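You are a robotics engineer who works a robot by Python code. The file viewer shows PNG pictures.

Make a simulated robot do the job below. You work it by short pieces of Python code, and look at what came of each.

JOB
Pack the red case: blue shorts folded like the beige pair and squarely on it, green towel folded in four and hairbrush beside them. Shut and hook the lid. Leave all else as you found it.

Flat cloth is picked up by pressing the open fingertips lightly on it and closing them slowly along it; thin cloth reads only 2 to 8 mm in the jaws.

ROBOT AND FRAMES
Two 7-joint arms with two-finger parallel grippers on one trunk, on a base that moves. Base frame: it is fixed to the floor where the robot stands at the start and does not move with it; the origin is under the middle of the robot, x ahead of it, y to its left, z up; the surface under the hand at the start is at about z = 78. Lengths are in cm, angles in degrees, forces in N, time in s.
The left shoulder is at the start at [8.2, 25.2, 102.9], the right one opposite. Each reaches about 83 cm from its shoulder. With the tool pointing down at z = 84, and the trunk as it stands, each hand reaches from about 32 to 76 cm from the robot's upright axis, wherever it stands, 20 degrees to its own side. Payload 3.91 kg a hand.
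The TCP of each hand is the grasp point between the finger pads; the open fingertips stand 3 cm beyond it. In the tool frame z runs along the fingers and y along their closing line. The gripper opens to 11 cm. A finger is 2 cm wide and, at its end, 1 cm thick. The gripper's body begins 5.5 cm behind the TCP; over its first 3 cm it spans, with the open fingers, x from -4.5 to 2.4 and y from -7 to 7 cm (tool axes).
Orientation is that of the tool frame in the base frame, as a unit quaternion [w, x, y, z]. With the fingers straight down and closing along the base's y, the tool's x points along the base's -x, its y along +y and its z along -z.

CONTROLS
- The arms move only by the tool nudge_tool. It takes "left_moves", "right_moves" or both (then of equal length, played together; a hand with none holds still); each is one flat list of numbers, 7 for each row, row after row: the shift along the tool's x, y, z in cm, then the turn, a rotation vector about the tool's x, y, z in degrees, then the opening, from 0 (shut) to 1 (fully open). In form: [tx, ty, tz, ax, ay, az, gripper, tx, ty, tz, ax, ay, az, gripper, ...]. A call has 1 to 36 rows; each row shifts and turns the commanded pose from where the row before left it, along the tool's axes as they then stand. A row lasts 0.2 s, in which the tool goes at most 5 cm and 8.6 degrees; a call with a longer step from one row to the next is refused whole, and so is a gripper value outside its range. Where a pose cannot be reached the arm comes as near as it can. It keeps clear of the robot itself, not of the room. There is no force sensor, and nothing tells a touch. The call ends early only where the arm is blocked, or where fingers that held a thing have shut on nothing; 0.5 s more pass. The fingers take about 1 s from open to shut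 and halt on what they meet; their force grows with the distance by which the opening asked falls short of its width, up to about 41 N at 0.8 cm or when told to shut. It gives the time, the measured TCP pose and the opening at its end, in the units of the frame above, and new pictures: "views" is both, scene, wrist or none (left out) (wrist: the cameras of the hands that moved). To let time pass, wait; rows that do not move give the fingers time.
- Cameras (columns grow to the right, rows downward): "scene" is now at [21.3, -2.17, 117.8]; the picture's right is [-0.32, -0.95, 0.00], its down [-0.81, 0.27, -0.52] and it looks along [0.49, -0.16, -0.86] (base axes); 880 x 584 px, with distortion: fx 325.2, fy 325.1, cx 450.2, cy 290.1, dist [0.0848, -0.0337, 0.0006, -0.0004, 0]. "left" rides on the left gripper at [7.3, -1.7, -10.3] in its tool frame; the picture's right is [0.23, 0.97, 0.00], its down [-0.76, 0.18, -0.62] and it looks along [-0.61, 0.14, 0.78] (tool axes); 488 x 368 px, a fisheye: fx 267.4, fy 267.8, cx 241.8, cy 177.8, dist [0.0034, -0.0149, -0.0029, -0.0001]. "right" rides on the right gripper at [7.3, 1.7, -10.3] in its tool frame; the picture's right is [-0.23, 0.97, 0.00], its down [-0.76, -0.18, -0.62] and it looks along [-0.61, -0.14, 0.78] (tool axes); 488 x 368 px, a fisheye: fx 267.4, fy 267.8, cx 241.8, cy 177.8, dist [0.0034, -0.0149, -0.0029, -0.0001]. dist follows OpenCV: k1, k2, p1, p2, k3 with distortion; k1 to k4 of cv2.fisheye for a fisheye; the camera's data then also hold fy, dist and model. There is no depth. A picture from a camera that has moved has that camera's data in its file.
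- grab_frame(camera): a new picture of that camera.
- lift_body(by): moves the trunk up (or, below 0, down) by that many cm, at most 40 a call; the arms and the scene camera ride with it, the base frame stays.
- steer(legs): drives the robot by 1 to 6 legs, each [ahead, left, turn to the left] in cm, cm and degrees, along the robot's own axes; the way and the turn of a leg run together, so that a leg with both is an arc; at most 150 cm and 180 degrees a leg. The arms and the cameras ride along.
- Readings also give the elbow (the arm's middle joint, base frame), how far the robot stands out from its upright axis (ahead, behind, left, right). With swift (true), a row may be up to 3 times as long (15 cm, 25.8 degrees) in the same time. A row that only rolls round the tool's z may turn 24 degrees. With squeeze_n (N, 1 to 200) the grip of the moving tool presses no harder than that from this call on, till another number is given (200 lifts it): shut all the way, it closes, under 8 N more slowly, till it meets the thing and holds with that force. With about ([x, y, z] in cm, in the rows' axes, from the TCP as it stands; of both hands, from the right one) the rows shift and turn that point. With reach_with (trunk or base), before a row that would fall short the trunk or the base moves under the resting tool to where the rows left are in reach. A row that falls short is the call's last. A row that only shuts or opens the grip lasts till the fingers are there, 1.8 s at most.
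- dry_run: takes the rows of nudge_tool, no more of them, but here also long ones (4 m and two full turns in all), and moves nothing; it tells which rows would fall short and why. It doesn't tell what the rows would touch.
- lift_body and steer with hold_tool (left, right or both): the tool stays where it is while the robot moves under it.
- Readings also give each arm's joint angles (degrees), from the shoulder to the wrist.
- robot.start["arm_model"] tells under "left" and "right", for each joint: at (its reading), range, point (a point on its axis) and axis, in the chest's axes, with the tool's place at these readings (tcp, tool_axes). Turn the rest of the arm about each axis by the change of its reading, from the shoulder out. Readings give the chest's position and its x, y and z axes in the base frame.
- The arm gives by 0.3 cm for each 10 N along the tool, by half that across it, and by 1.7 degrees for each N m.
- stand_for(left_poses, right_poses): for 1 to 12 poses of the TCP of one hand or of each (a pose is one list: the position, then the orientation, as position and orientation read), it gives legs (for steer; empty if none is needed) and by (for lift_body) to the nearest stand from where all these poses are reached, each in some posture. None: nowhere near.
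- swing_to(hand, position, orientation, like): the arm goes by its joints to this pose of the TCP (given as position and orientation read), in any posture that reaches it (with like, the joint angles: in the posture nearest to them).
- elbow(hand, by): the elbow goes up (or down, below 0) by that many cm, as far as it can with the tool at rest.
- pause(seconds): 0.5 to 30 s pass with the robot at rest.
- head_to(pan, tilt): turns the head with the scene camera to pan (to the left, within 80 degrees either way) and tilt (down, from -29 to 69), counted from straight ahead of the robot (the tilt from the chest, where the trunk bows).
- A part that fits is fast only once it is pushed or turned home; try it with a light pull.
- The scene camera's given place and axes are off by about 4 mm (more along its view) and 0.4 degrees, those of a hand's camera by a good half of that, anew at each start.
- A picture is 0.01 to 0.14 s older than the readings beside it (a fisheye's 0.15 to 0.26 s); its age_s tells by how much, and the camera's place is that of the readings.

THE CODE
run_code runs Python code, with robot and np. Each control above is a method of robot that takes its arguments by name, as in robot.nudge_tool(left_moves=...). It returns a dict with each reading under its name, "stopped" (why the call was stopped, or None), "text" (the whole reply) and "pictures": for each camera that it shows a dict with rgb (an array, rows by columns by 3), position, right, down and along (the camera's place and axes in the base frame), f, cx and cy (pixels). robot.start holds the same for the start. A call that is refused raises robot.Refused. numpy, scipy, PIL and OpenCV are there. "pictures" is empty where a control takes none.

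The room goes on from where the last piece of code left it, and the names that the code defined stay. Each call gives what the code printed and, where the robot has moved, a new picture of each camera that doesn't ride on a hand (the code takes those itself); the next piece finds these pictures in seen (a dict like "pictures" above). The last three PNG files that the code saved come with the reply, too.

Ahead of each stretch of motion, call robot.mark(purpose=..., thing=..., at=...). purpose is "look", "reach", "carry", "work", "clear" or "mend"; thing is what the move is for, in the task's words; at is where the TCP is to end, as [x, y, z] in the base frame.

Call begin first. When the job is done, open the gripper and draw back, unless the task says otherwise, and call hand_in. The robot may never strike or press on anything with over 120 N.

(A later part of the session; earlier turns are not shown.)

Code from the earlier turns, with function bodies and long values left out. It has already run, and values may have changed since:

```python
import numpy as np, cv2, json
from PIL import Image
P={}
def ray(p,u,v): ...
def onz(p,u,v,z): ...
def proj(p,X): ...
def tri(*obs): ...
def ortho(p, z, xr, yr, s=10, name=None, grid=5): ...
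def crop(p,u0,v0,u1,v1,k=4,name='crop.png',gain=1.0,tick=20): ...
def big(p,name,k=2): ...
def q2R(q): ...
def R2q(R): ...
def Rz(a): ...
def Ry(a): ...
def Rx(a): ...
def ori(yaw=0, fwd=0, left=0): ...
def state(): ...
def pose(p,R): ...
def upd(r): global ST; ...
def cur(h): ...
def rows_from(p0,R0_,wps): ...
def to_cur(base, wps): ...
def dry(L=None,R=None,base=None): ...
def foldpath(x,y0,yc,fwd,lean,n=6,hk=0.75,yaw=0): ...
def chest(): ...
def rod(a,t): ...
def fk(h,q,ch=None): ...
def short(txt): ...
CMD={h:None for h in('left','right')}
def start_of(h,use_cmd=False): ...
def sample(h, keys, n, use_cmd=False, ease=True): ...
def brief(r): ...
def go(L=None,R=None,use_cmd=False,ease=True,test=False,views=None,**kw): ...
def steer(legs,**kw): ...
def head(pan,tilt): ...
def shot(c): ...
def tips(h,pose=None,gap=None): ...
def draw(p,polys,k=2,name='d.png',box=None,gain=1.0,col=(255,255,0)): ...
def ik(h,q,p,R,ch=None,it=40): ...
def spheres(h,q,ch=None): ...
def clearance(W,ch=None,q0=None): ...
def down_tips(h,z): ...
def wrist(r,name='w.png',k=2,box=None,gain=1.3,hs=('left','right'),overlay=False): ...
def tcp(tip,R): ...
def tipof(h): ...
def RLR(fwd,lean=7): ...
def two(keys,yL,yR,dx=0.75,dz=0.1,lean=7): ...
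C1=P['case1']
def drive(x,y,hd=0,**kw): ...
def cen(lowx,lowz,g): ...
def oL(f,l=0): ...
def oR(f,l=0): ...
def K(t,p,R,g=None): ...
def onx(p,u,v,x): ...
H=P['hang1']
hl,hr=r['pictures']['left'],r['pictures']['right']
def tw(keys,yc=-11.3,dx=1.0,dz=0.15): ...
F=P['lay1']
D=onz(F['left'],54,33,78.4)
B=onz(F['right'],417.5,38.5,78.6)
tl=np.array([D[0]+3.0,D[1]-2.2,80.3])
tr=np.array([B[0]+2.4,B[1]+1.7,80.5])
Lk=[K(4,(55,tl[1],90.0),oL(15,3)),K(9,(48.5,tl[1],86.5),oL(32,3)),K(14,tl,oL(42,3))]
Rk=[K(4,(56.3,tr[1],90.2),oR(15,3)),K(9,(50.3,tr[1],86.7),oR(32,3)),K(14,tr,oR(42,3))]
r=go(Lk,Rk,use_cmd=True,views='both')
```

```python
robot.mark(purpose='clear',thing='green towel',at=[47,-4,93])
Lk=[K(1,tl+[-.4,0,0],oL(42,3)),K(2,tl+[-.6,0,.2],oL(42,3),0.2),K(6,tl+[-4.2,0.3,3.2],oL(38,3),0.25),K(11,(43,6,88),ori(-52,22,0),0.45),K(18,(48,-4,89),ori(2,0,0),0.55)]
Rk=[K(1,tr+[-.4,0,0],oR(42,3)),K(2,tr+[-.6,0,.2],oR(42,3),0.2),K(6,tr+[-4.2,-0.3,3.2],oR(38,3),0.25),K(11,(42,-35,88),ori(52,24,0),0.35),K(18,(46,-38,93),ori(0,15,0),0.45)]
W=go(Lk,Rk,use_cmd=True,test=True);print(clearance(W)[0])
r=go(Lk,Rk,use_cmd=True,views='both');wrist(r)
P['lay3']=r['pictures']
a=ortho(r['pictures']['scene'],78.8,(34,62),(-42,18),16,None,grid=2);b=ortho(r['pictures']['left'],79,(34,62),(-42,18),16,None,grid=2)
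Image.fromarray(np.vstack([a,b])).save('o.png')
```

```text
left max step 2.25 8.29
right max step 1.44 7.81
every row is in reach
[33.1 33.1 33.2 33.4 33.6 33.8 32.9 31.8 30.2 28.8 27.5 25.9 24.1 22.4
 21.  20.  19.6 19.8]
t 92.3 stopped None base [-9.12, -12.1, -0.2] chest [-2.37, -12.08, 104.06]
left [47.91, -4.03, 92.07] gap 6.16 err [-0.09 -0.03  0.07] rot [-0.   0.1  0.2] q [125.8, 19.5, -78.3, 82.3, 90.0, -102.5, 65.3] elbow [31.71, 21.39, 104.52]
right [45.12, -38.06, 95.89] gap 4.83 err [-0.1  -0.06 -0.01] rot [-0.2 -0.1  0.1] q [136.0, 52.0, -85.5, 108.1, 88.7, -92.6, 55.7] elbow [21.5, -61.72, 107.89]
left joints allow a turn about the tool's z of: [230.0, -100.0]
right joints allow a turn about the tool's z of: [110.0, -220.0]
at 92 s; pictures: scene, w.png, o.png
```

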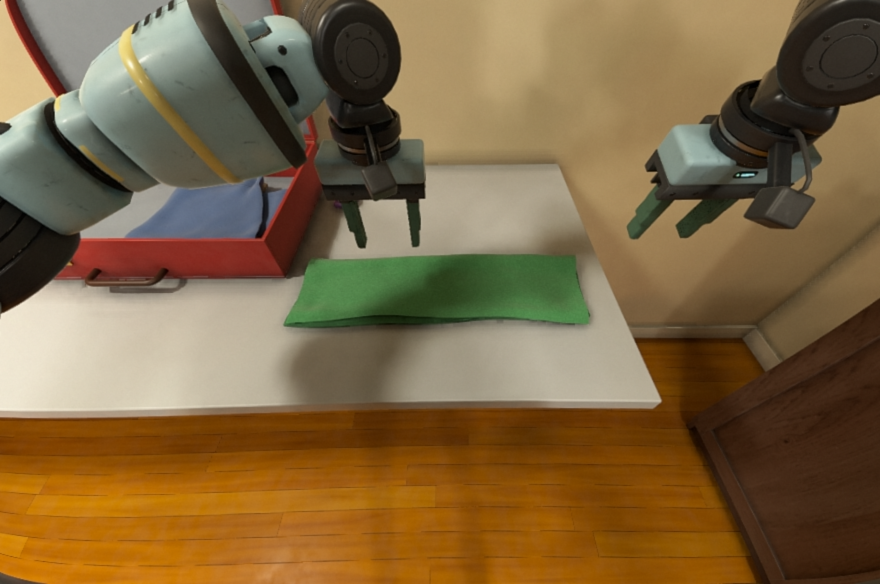

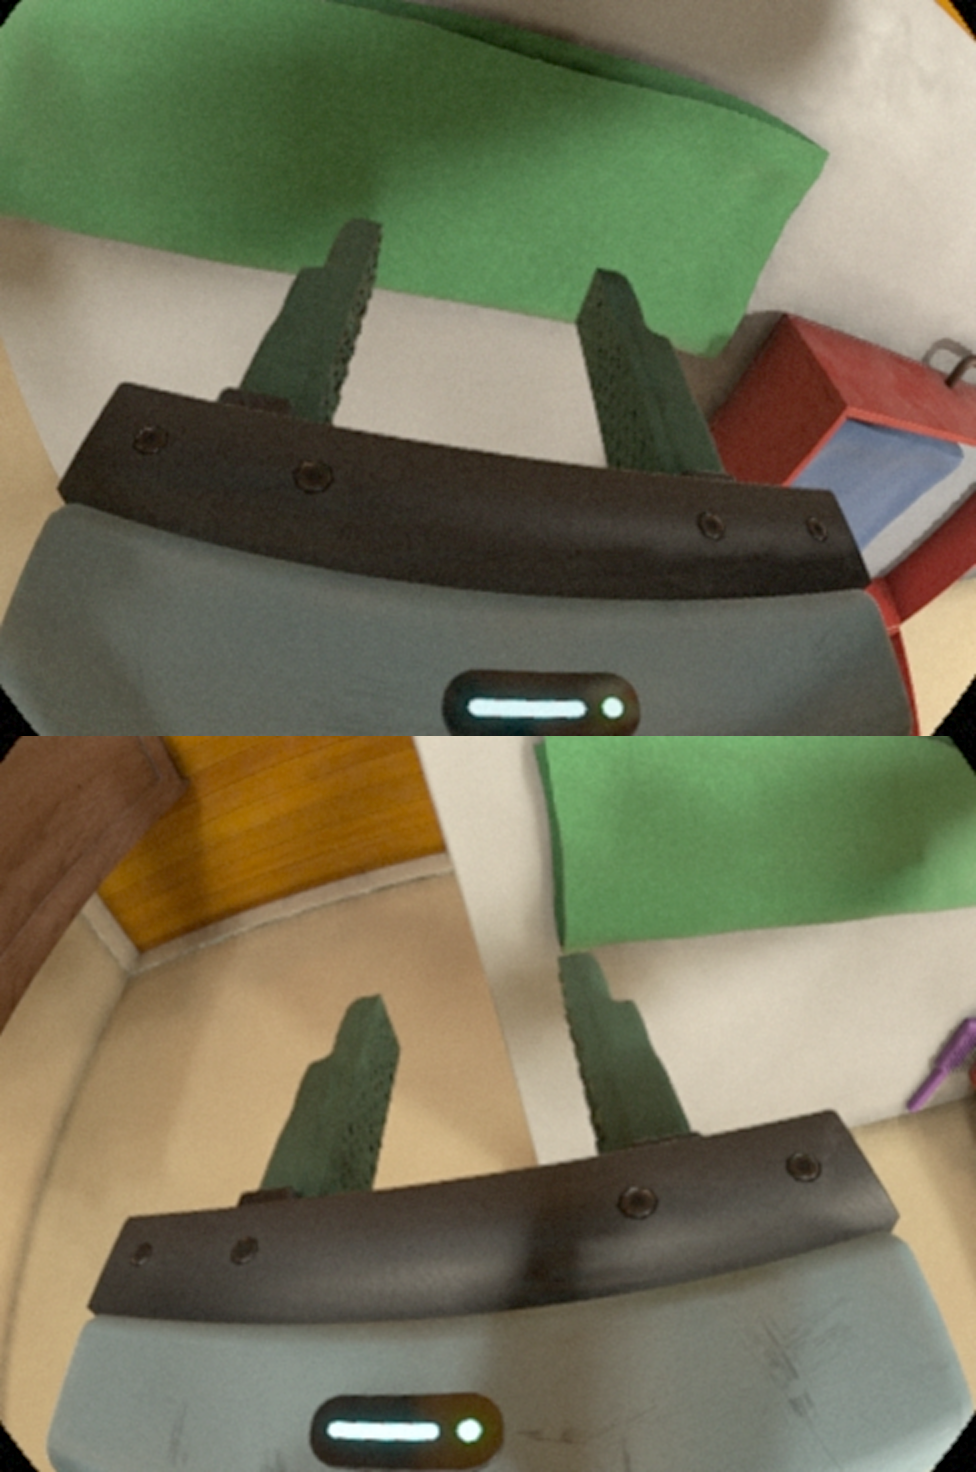

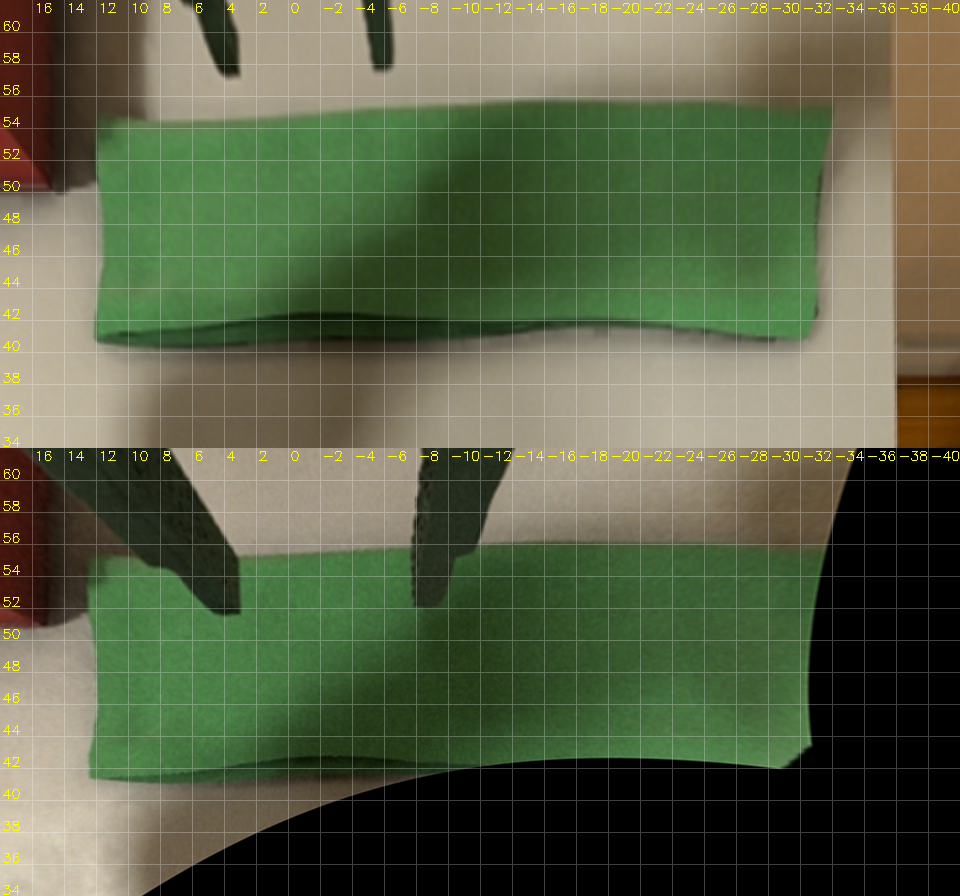

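```python
RT=ori(1.2,0,0)
robot.mark(purpose='reach',thing='green towel',at=[48.8,-10.3,81.5])
r=go([K(5,(48.8,-10.1,82),RT,0.6),K(9,(48.8,-10.3,78.45),RT)],None,use_cmd=True,views='both');wrist(r,hs=('left',))
print(onz(r['pictures']['scene'],590,300,78.8))
a=ortho(r['pictures']['scene'],78.8,(34,62),(-42,18),16,None,grid=2);b=ortho(r['pictures']['left'],79,(34,62),(-42,18),16,None,grid=2)
Image.fromarray(np.vstack([a,b])).save('o.png')
```

```text
t 94.3 stopped None base [-9.12, -12.1, -0.2] chest [-2.41, -12.08, 104.07]
left [48.76, -10.32, 81.84] gap 6.46 err [-0.04 -0.02  0.39] rot [-0.1 -0.   0.2] q [117.8, 10.0, -84.0, 73.9, 82.8, -92.9, 64.9] elbow [32.48, 15.91, 99.6]
right [45.07, -38.05, 95.93] gap 4.83 err [-0.15 -0.05  0.03] rot [-0.2 -0.1  0.1] q [136.0, 52.0, -85.5, 108.1, 88.7, -92.6, 55.7] elbow [21.5, -61.72, 107.89]
left joints allow a turn about the tool's z of: [230.0, -110.0]
[ 45.21148342 -33.93759179  78.8       ]
at 94 s; pictures: scene, w.png, o.png
```

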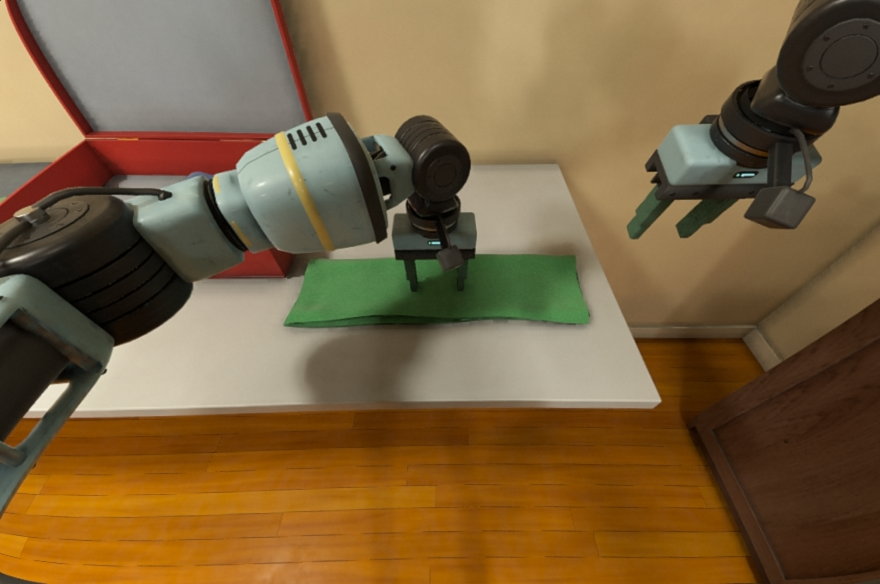

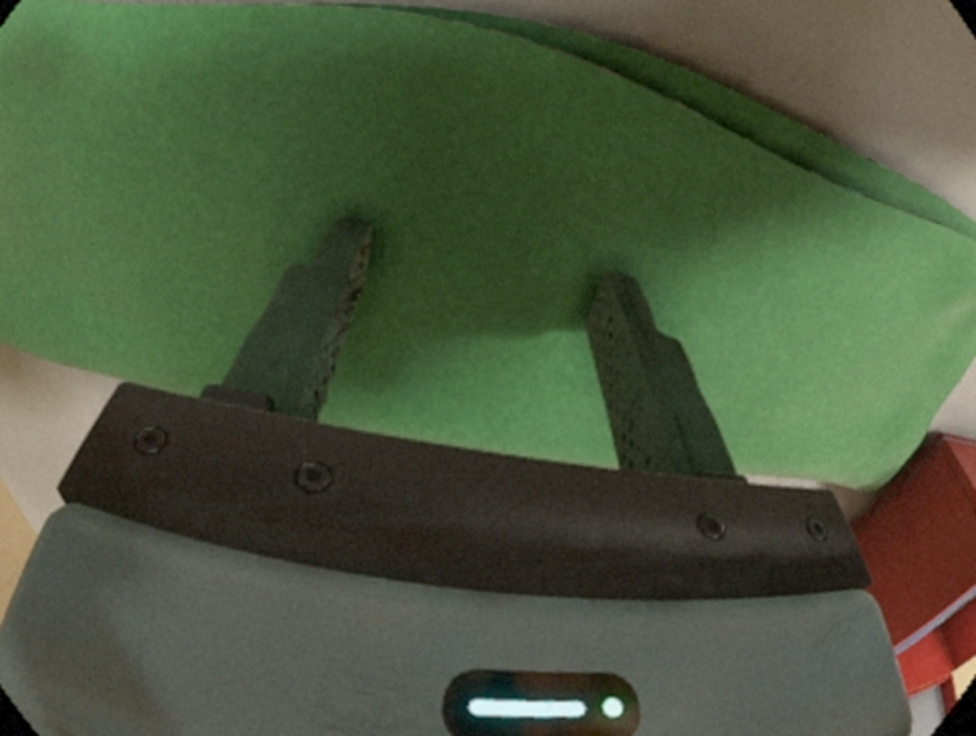

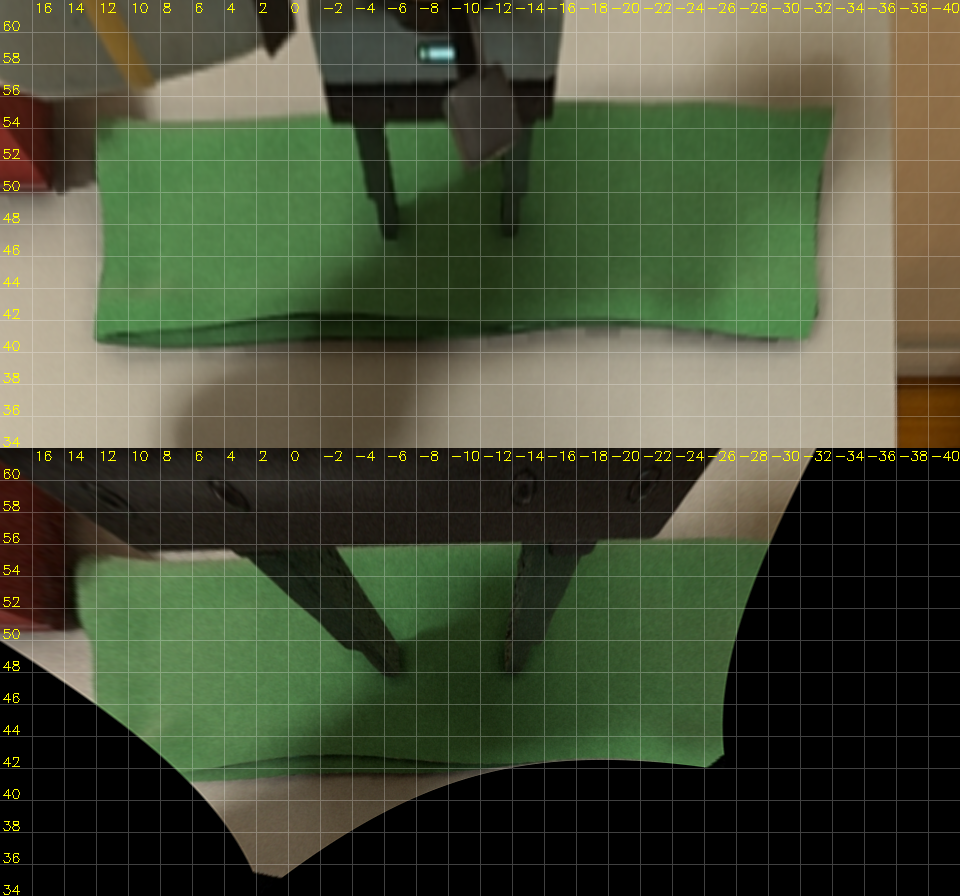

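```python
robot.mark(purpose='work',thing='green towel',at=[48.8,-10.4,81.6])
p0=CMD['left'][0]
r=go([(1,p0+[0,-0.1,.12],None,0.52),(6,None,None,0)],None,use_cmd=True,ease=False,views='both');wrist(r,hs=('left',))
crop(r['pictures']['scene'],280,220,600,350,4,'c1.png',1.3)
```

```text
t 97.2 stopped None base [-9.12, -12.1, -0.2] chest [-2.43, -12.08, 104.08]
left [48.74, -10.43, 82.02] gap 0.91 err [-0.06 -0.03  0.45] rot [-0.1 -0.2  0.1] q [117.9, 9.9, -83.8, 74.0, 82.6, -93.0, 65.1] elbow [32.5, 15.8, 99.6]
right [45.06, -38.05, 95.94] gap 4.83 err [-0.16 -0.05  0.04] rot [-0.2 -0.1  0.1] q [136.0, 52.0, -85.5, 108.1, 88.7, -92.6, 55.7] elbow [21.5, -61.72, 107.89]
left joints allow a turn about the tool's z of: [230.0, -110.0]
at 97 s; pictures: scene, w.png, c1.png
```

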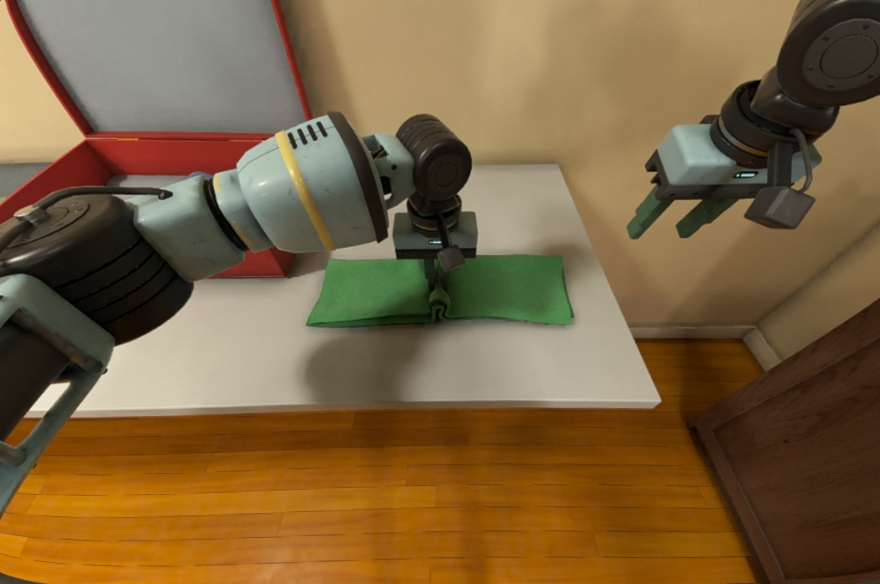

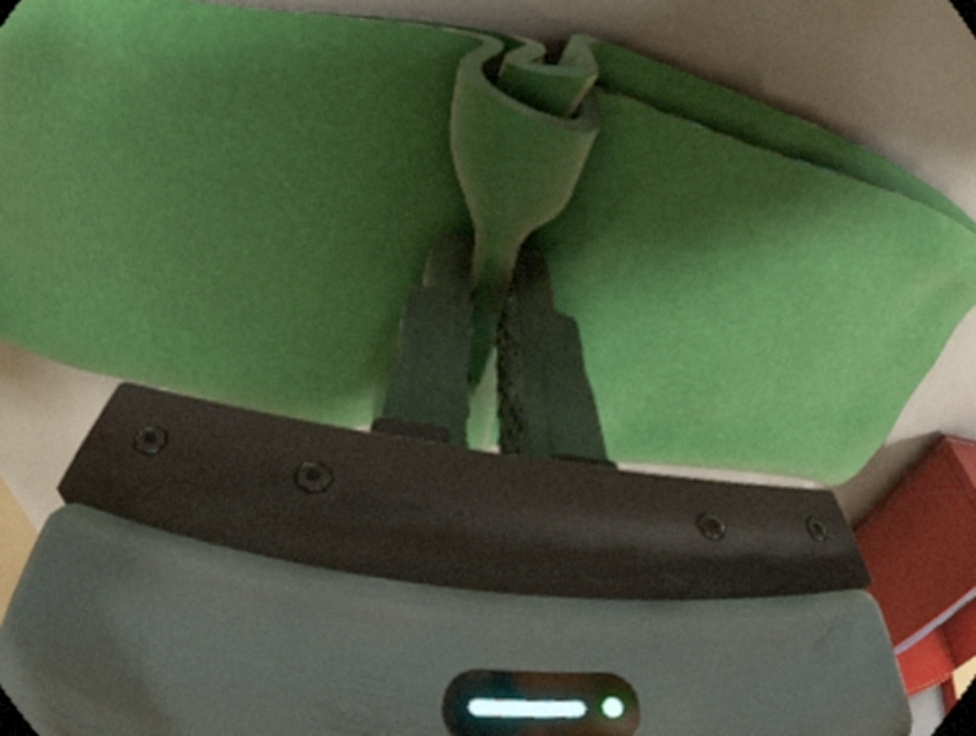

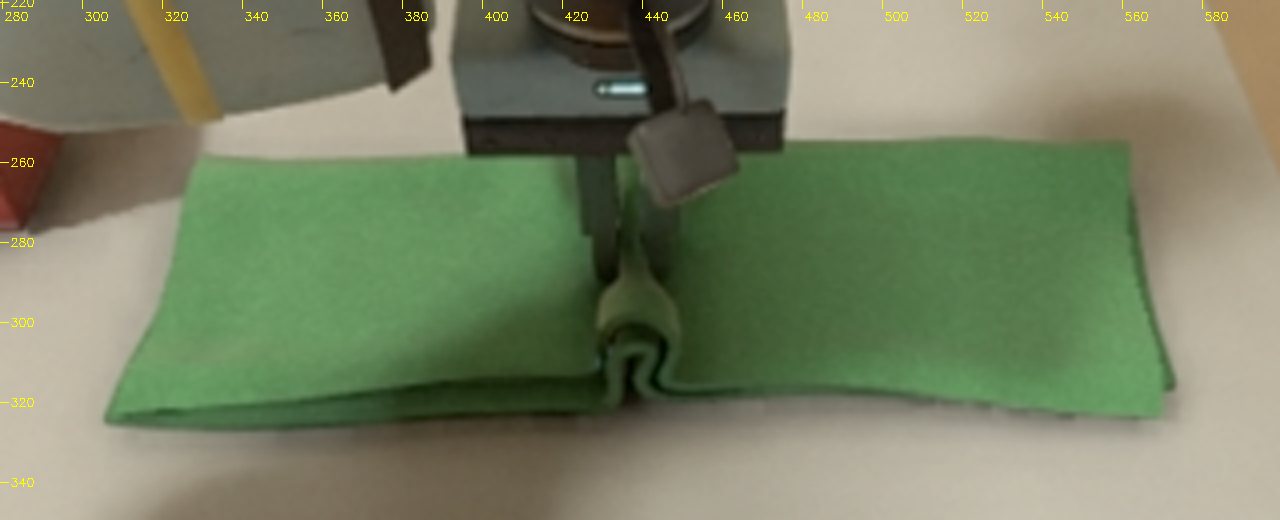

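```python
robot.mark(purpose='carry',thing='green towel',at=[66,52,112])
Lk=[K(5,(48.8,-10.3,85.5),RT),K(11,(49,-8,100.5),ori(-4,8,0)),K(17,(50.5,-1,107.5),ori(-48,16,0)),K(23,(52,5,109.5),ori(-90,24,0))]
W=go(Lk,None,use_cmd=True,test=True)
r=go(Lk,None,use_cmd=True,views='both');wrist(r,hs=('left',))
big(r['pictures']['scene'],'a.png',1.6)
```

```text
left max step 2.9 7.45
every row is in reach
t 102.3 stopped None base [-9.12, -12.1, -0.2] chest [-2.4, -12.11, 104.18]
left [50.74, 5.0, 112.33] gap 0.84 err [-0.04  0.    0.09] rot [ 0.1 -0.1  0.1] q [147.7, 30.2, -78.0, 83.6, 88.1, -101.8, -36.8] elbow [26.8, 27.29, 115.7]
right [45.15, -38.08, 95.9] gap 4.83 err [-0.07 -0.08  0.  ] rot [-0.2 -0.1  0.1] q [136.4, 52.1, -86.2, 108.1, 88.8, -92.1, 55.7] elbow [21.41, -61.81, 108.08]
left joints allow a turn about the tool's z of: [130.0, -210.0]
at 102 s; pictures: scene, w.png, a.png
```

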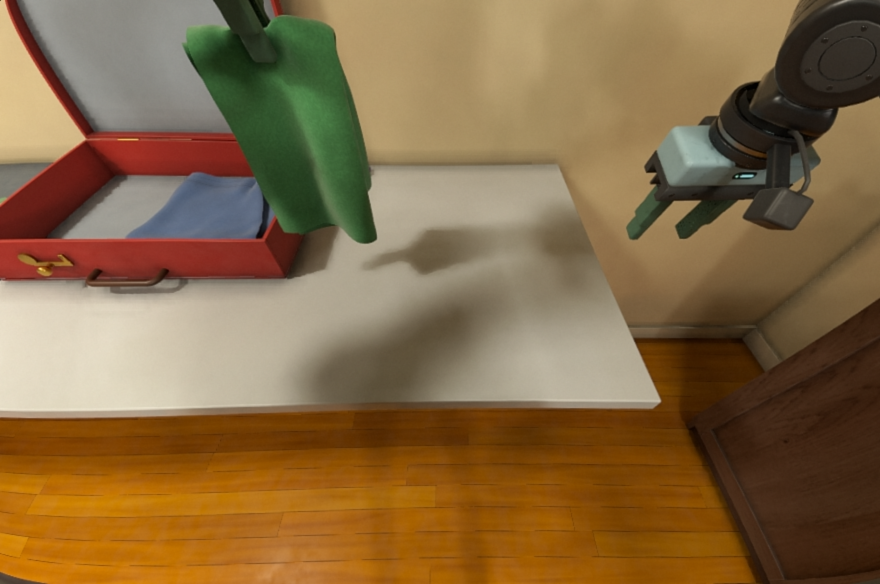

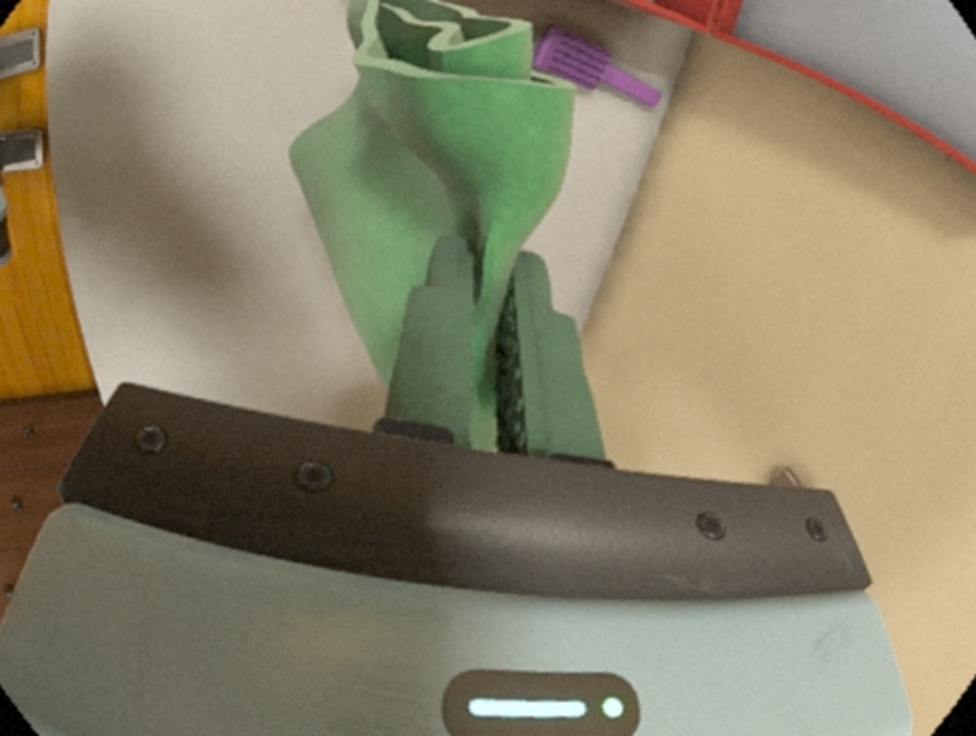

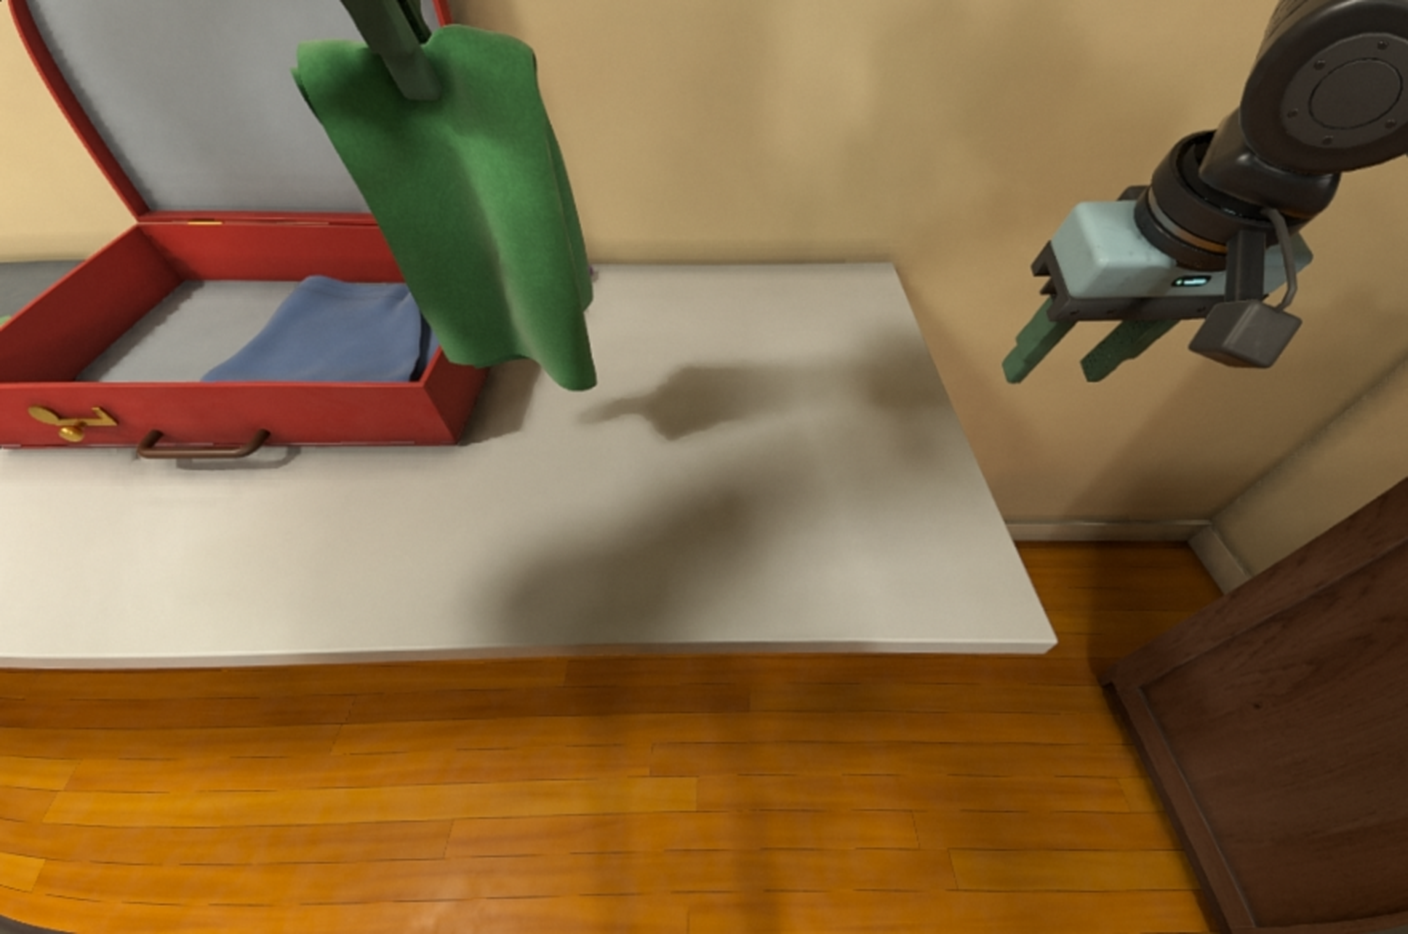

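```python
r=drive(6,34.5)
T2=r['pictures']['scene'];T2L=shot('left');T2R=shot('right')
big(T2,'a.png',1.6);wrist(None);print(tipof('left'))
```

```text
t 109.1 stopped None base [6.32, 34.89, 0.7] chest [12.57, 35.11, 104.19]
left [65.29, 53.25, 112.27] gap 0.84 q [147.5, 30.4, -77.8, 83.6, 88.3, -101.7, -36.9] elbow [41.0, 75.11, 115.71]
right [60.57, 10.06, 95.88] gap 4.83 q [136.4, 52.1, -86.3, 108.1, 88.8, -92.1, 55.7] elbow [37.3, -14.1, 108.11]

[ 66.51015627  53.26977094 109.52941105]
at 111 s; pictures: scene, a.png, w.png
```

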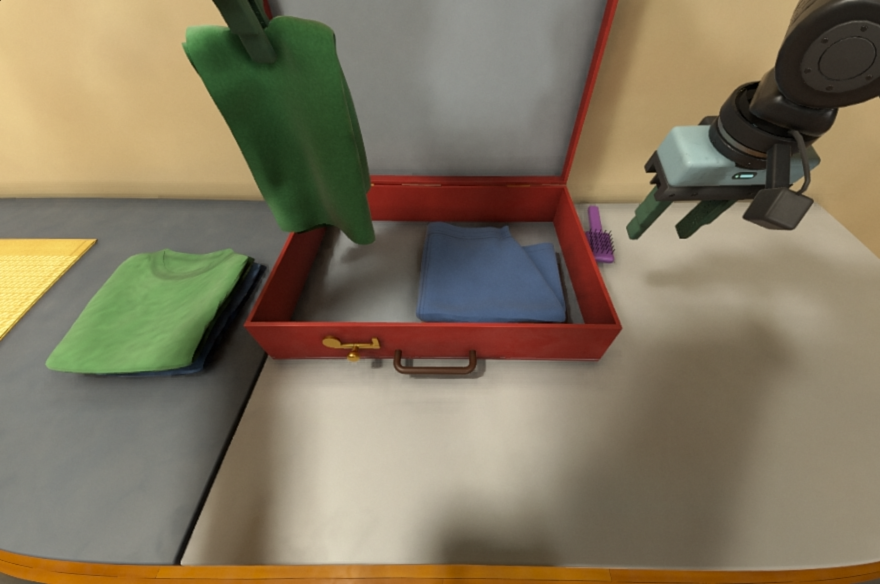

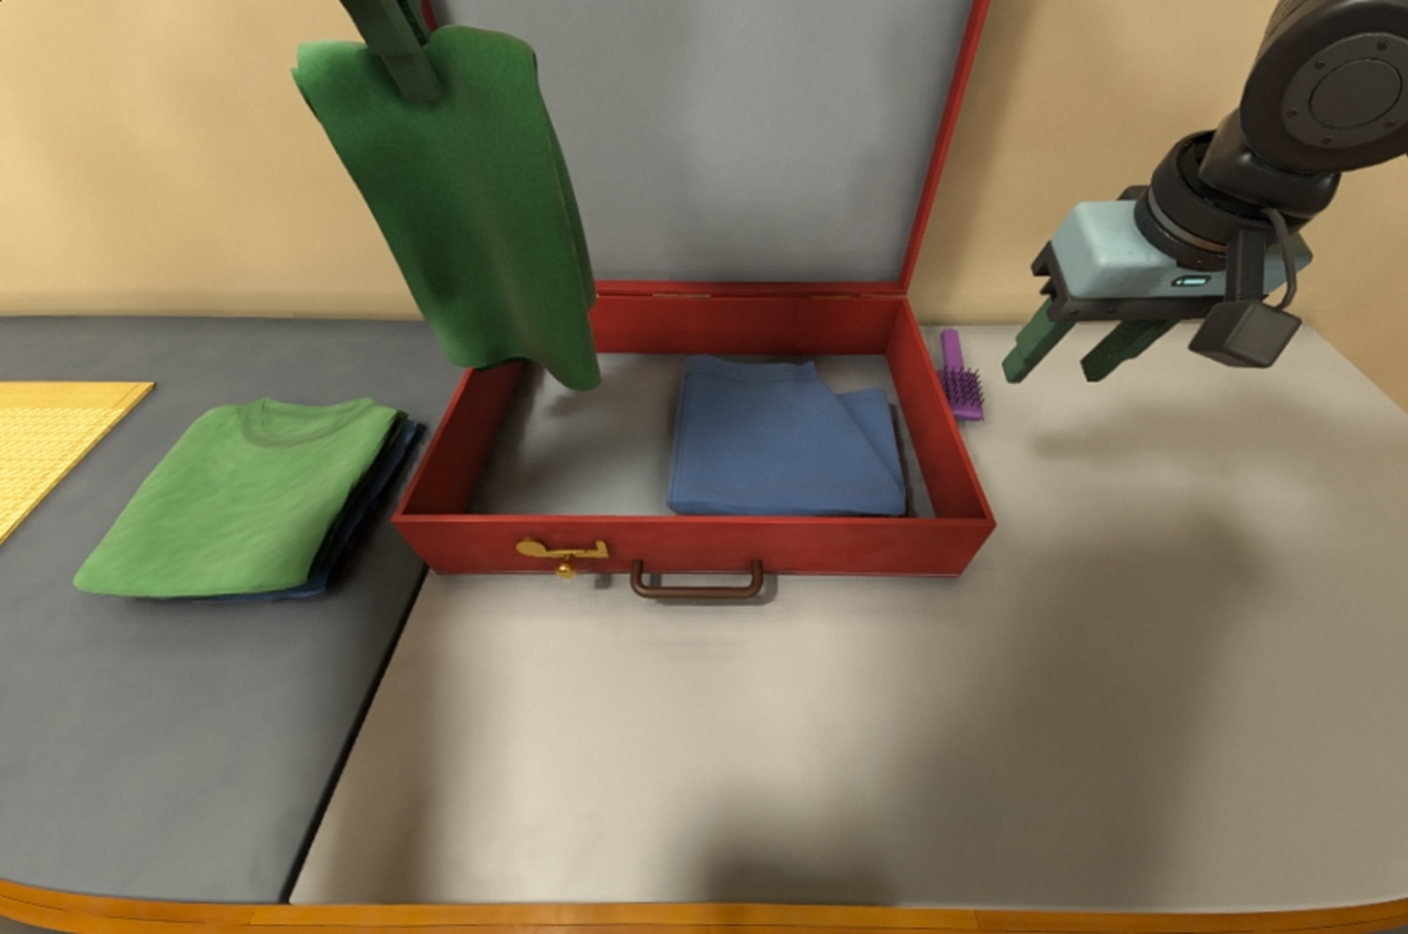

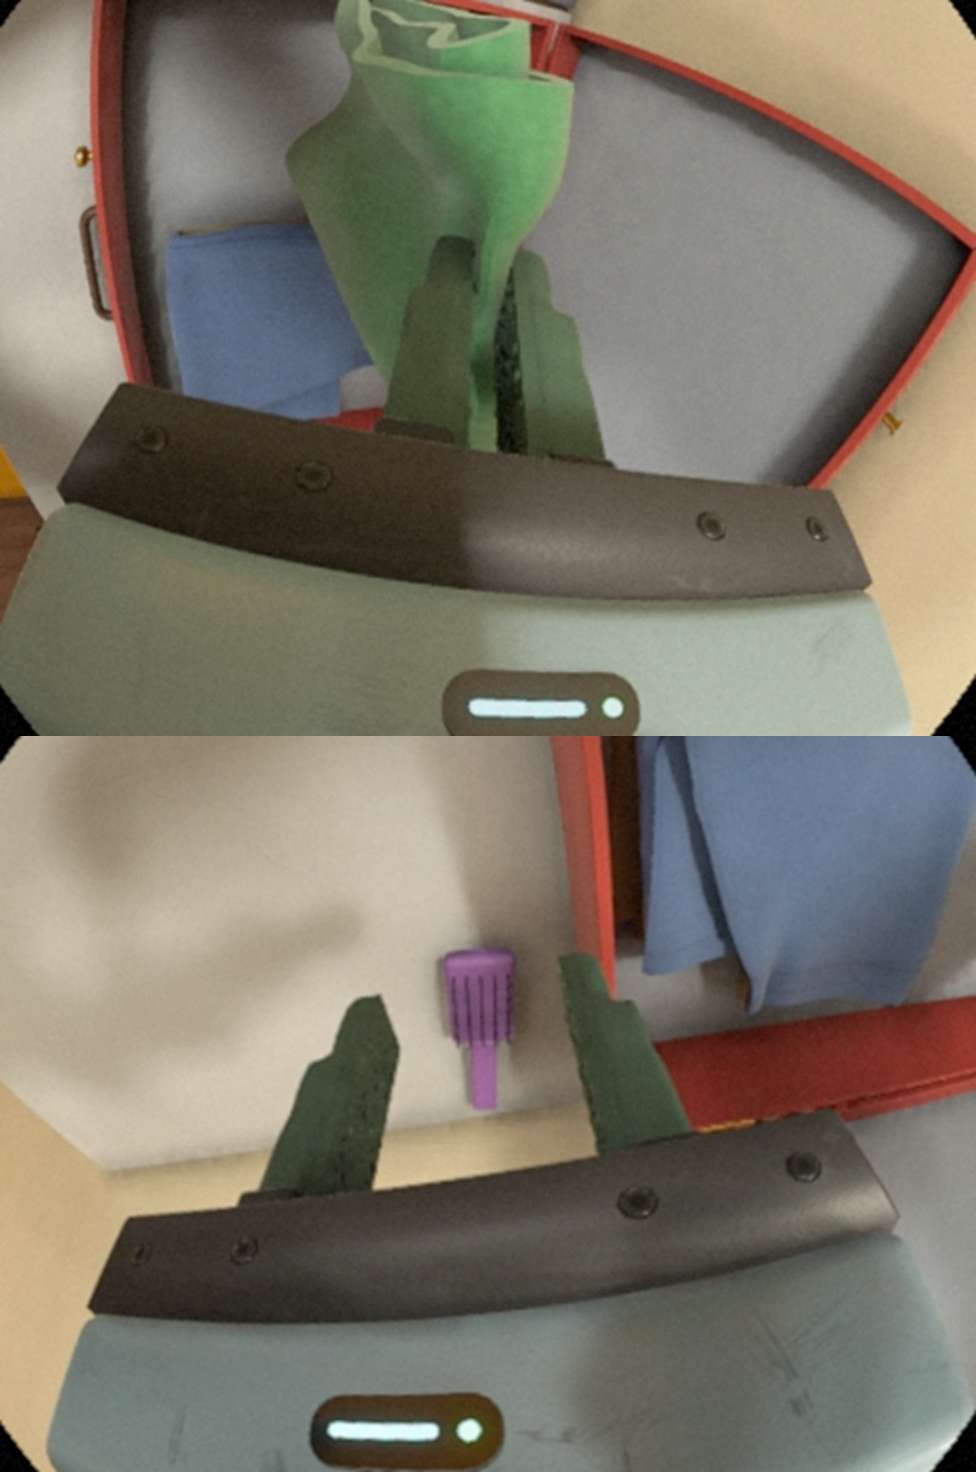

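```python
print('near right corner',tri((T2,372,240),(T2L,144,80)))
print('near left',onx(T2,287,231,64),'far right',onx(T2,371,188,69))
print('pin head',tri((H,265.5,77.5),(T2L,449,213)),'lid TL',tri((H,214,83),(T2L,489,123)))
print('lid TR',tri((H,448.5,87),(hl,438.5,238),(hr,36,232)))
print('hinge R',tri((H,450,236),(T2,567,184),(C1,503,116)))
a=ortho(T2,78.6,(48,84),(12,64),16,None,grid=2);b=ortho(T2L,78.8,(48,84),(12,64),16,None,grid=2)
Image.fromarray(np.hstack([a,b])).save('o.png')
```

```text
near right corner (array([63.99, 47.7 , 87.26]), [0.56, 0.56])
near left [64.         58.59040593 89.07984387] far right [69.         47.16113518 92.89675838]
pin head (array([ 85.22,  51.02, 117.61]), [0.35, 0.35]) lid TL (array([ 83.49,  60.12, 116.49]), [0.21, 0.21])
lid TR (array([ 87.25,  14.84, 116.68]), [1.04, 0.49, 0.85])
hinge R (array([81.41, 15.48, 85.79]), [0.11, 0.22, 0.33])
at 111 s; pictures: o.png
```

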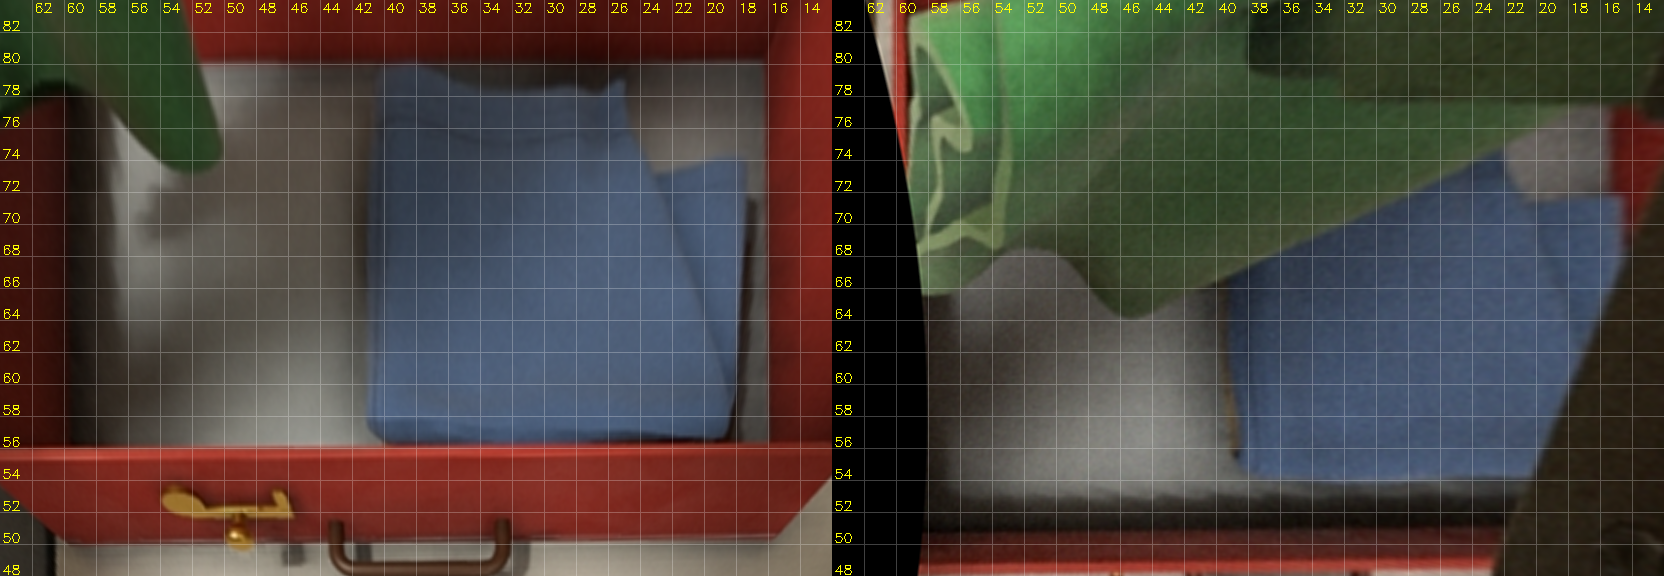

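```python
yT=51.2
Lk=[K(6,(59,yT,105),oL(12)),K(10,(54.3,yT,101.3),oL(3)),K(13,(55.8,yT,98.8),oL(0)),K(17,(62.5,yT,95.2),oL(0)),K(21,(69,yT,90),oL(2))]
W=go(Lk,None,test=True)
robot.mark(purpose='carry',thing='green towel',at=[75,51.2,85])
r=go(Lk,None,views='both');wrist(r,hs=('left',))
crop(r['pictures']['scene'],220,130,500,380,4,'c1.png',1.4)
```

```text
left max step 2.71 2.25
every row is in reach
t 116.2 stopped None base [6.32, 34.89, 0.7] chest [12.56, 35.06, 104.19]
left [68.89, 51.14, 92.99] gap 0.84 err [-0.01 -0.06 -0.01] rot [0.1 0.1 0.2] q [134.1, 22.9, -91.3, 69.7, 96.4, -94.4, -44.0] elbow [44.91, 71.01, 108.58]
right [60.57, 10.0, 95.9] gap 4.83 q [136.4, 52.1, -86.3, 108.1, 88.8, -92.1, 55.7] elbow [37.3, -14.1, 108.11]
left joints allow a turn about the tool's z of: [120.0, -220.0]
at 116 s; pictures: scene, w.png, c1.png
```

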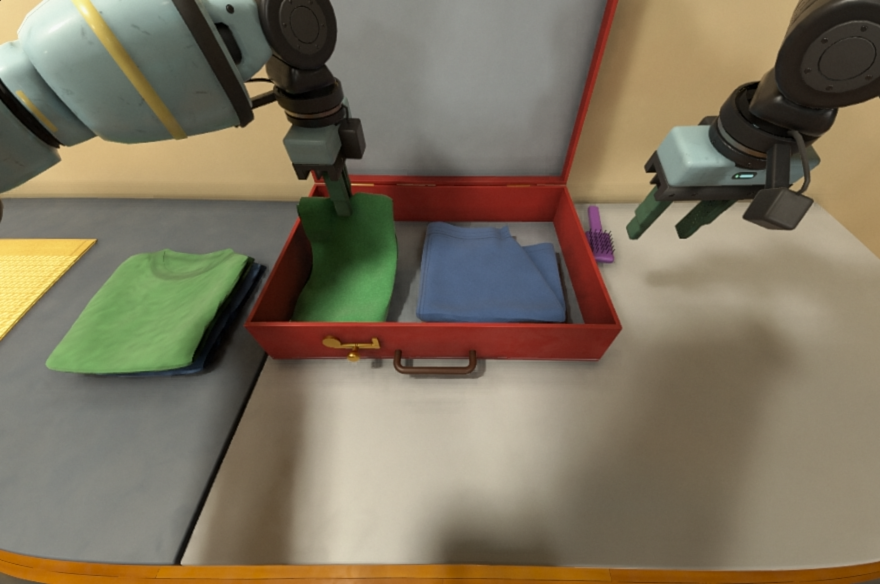

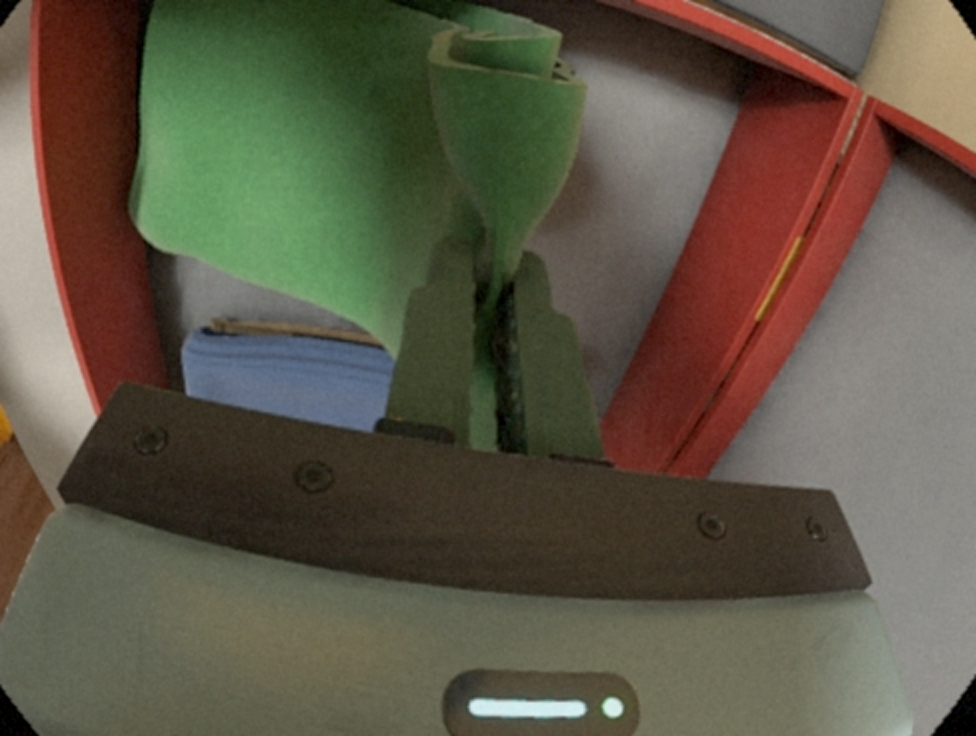

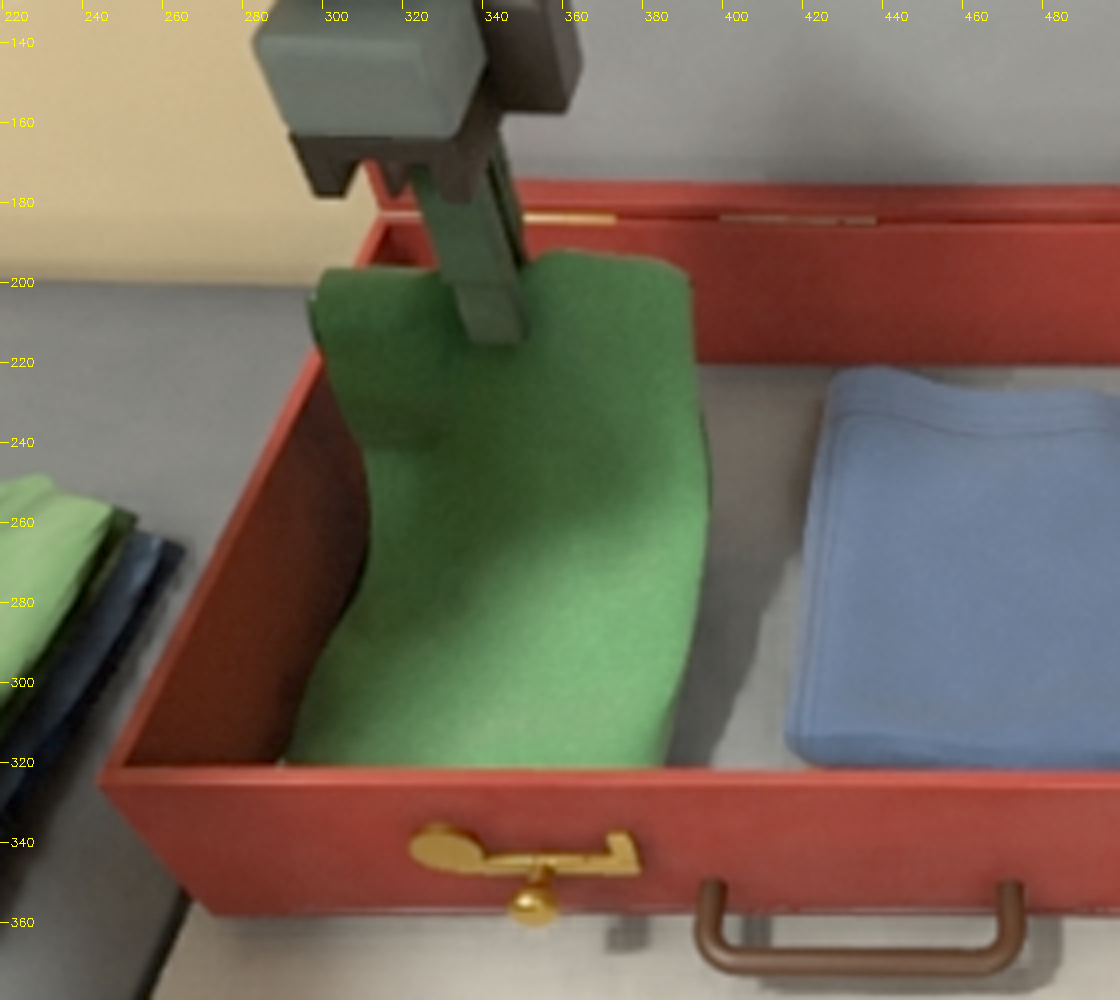

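```python
Lk=[K(4,(73.5,51.0,86),oL(8)),K(9,(76.4,50.8,82.0),oL(13))]
W=go(Lk,None,use_cmd=True,test=True)
r=go(Lk,None,use_cmd=True,views='both');wrist(r,hs=('left',))
crop(r['pictures']['scene'],220,130,500,380,4,'c1.png',1.4)
ortho(r['pictures']['left'],79.8,(48,84),(36,64),20,'o.png',grid=2)
```

```text
left max step 1.93 1.5
every row is in reach
t 118.6 stopped None base [6.32, 34.89, 0.7] chest [12.56, 35.06, 104.19]
left [75.65, 50.69, 84.96] gap 0.84 err [-0.08 -0.11  0.04] rot [-0.1  0.1 -0. ] q [126.9, 18.3, -94.9, 60.1, 85.8, -78.1, -48.3] elbow [46.22, 68.38, 104.41]
right [60.57, 10.0, 95.9] gap 4.83 q [136.4, 52.1, -86.2, 108.1, 88.8, -92.1, 55.7] elbow [37.3, -14.1, 108.11]
left joints allow a turn about the tool's z of: [120.0, -220.0]
at 119 s; pictures: scene, w.png, c1.png, o.png
```

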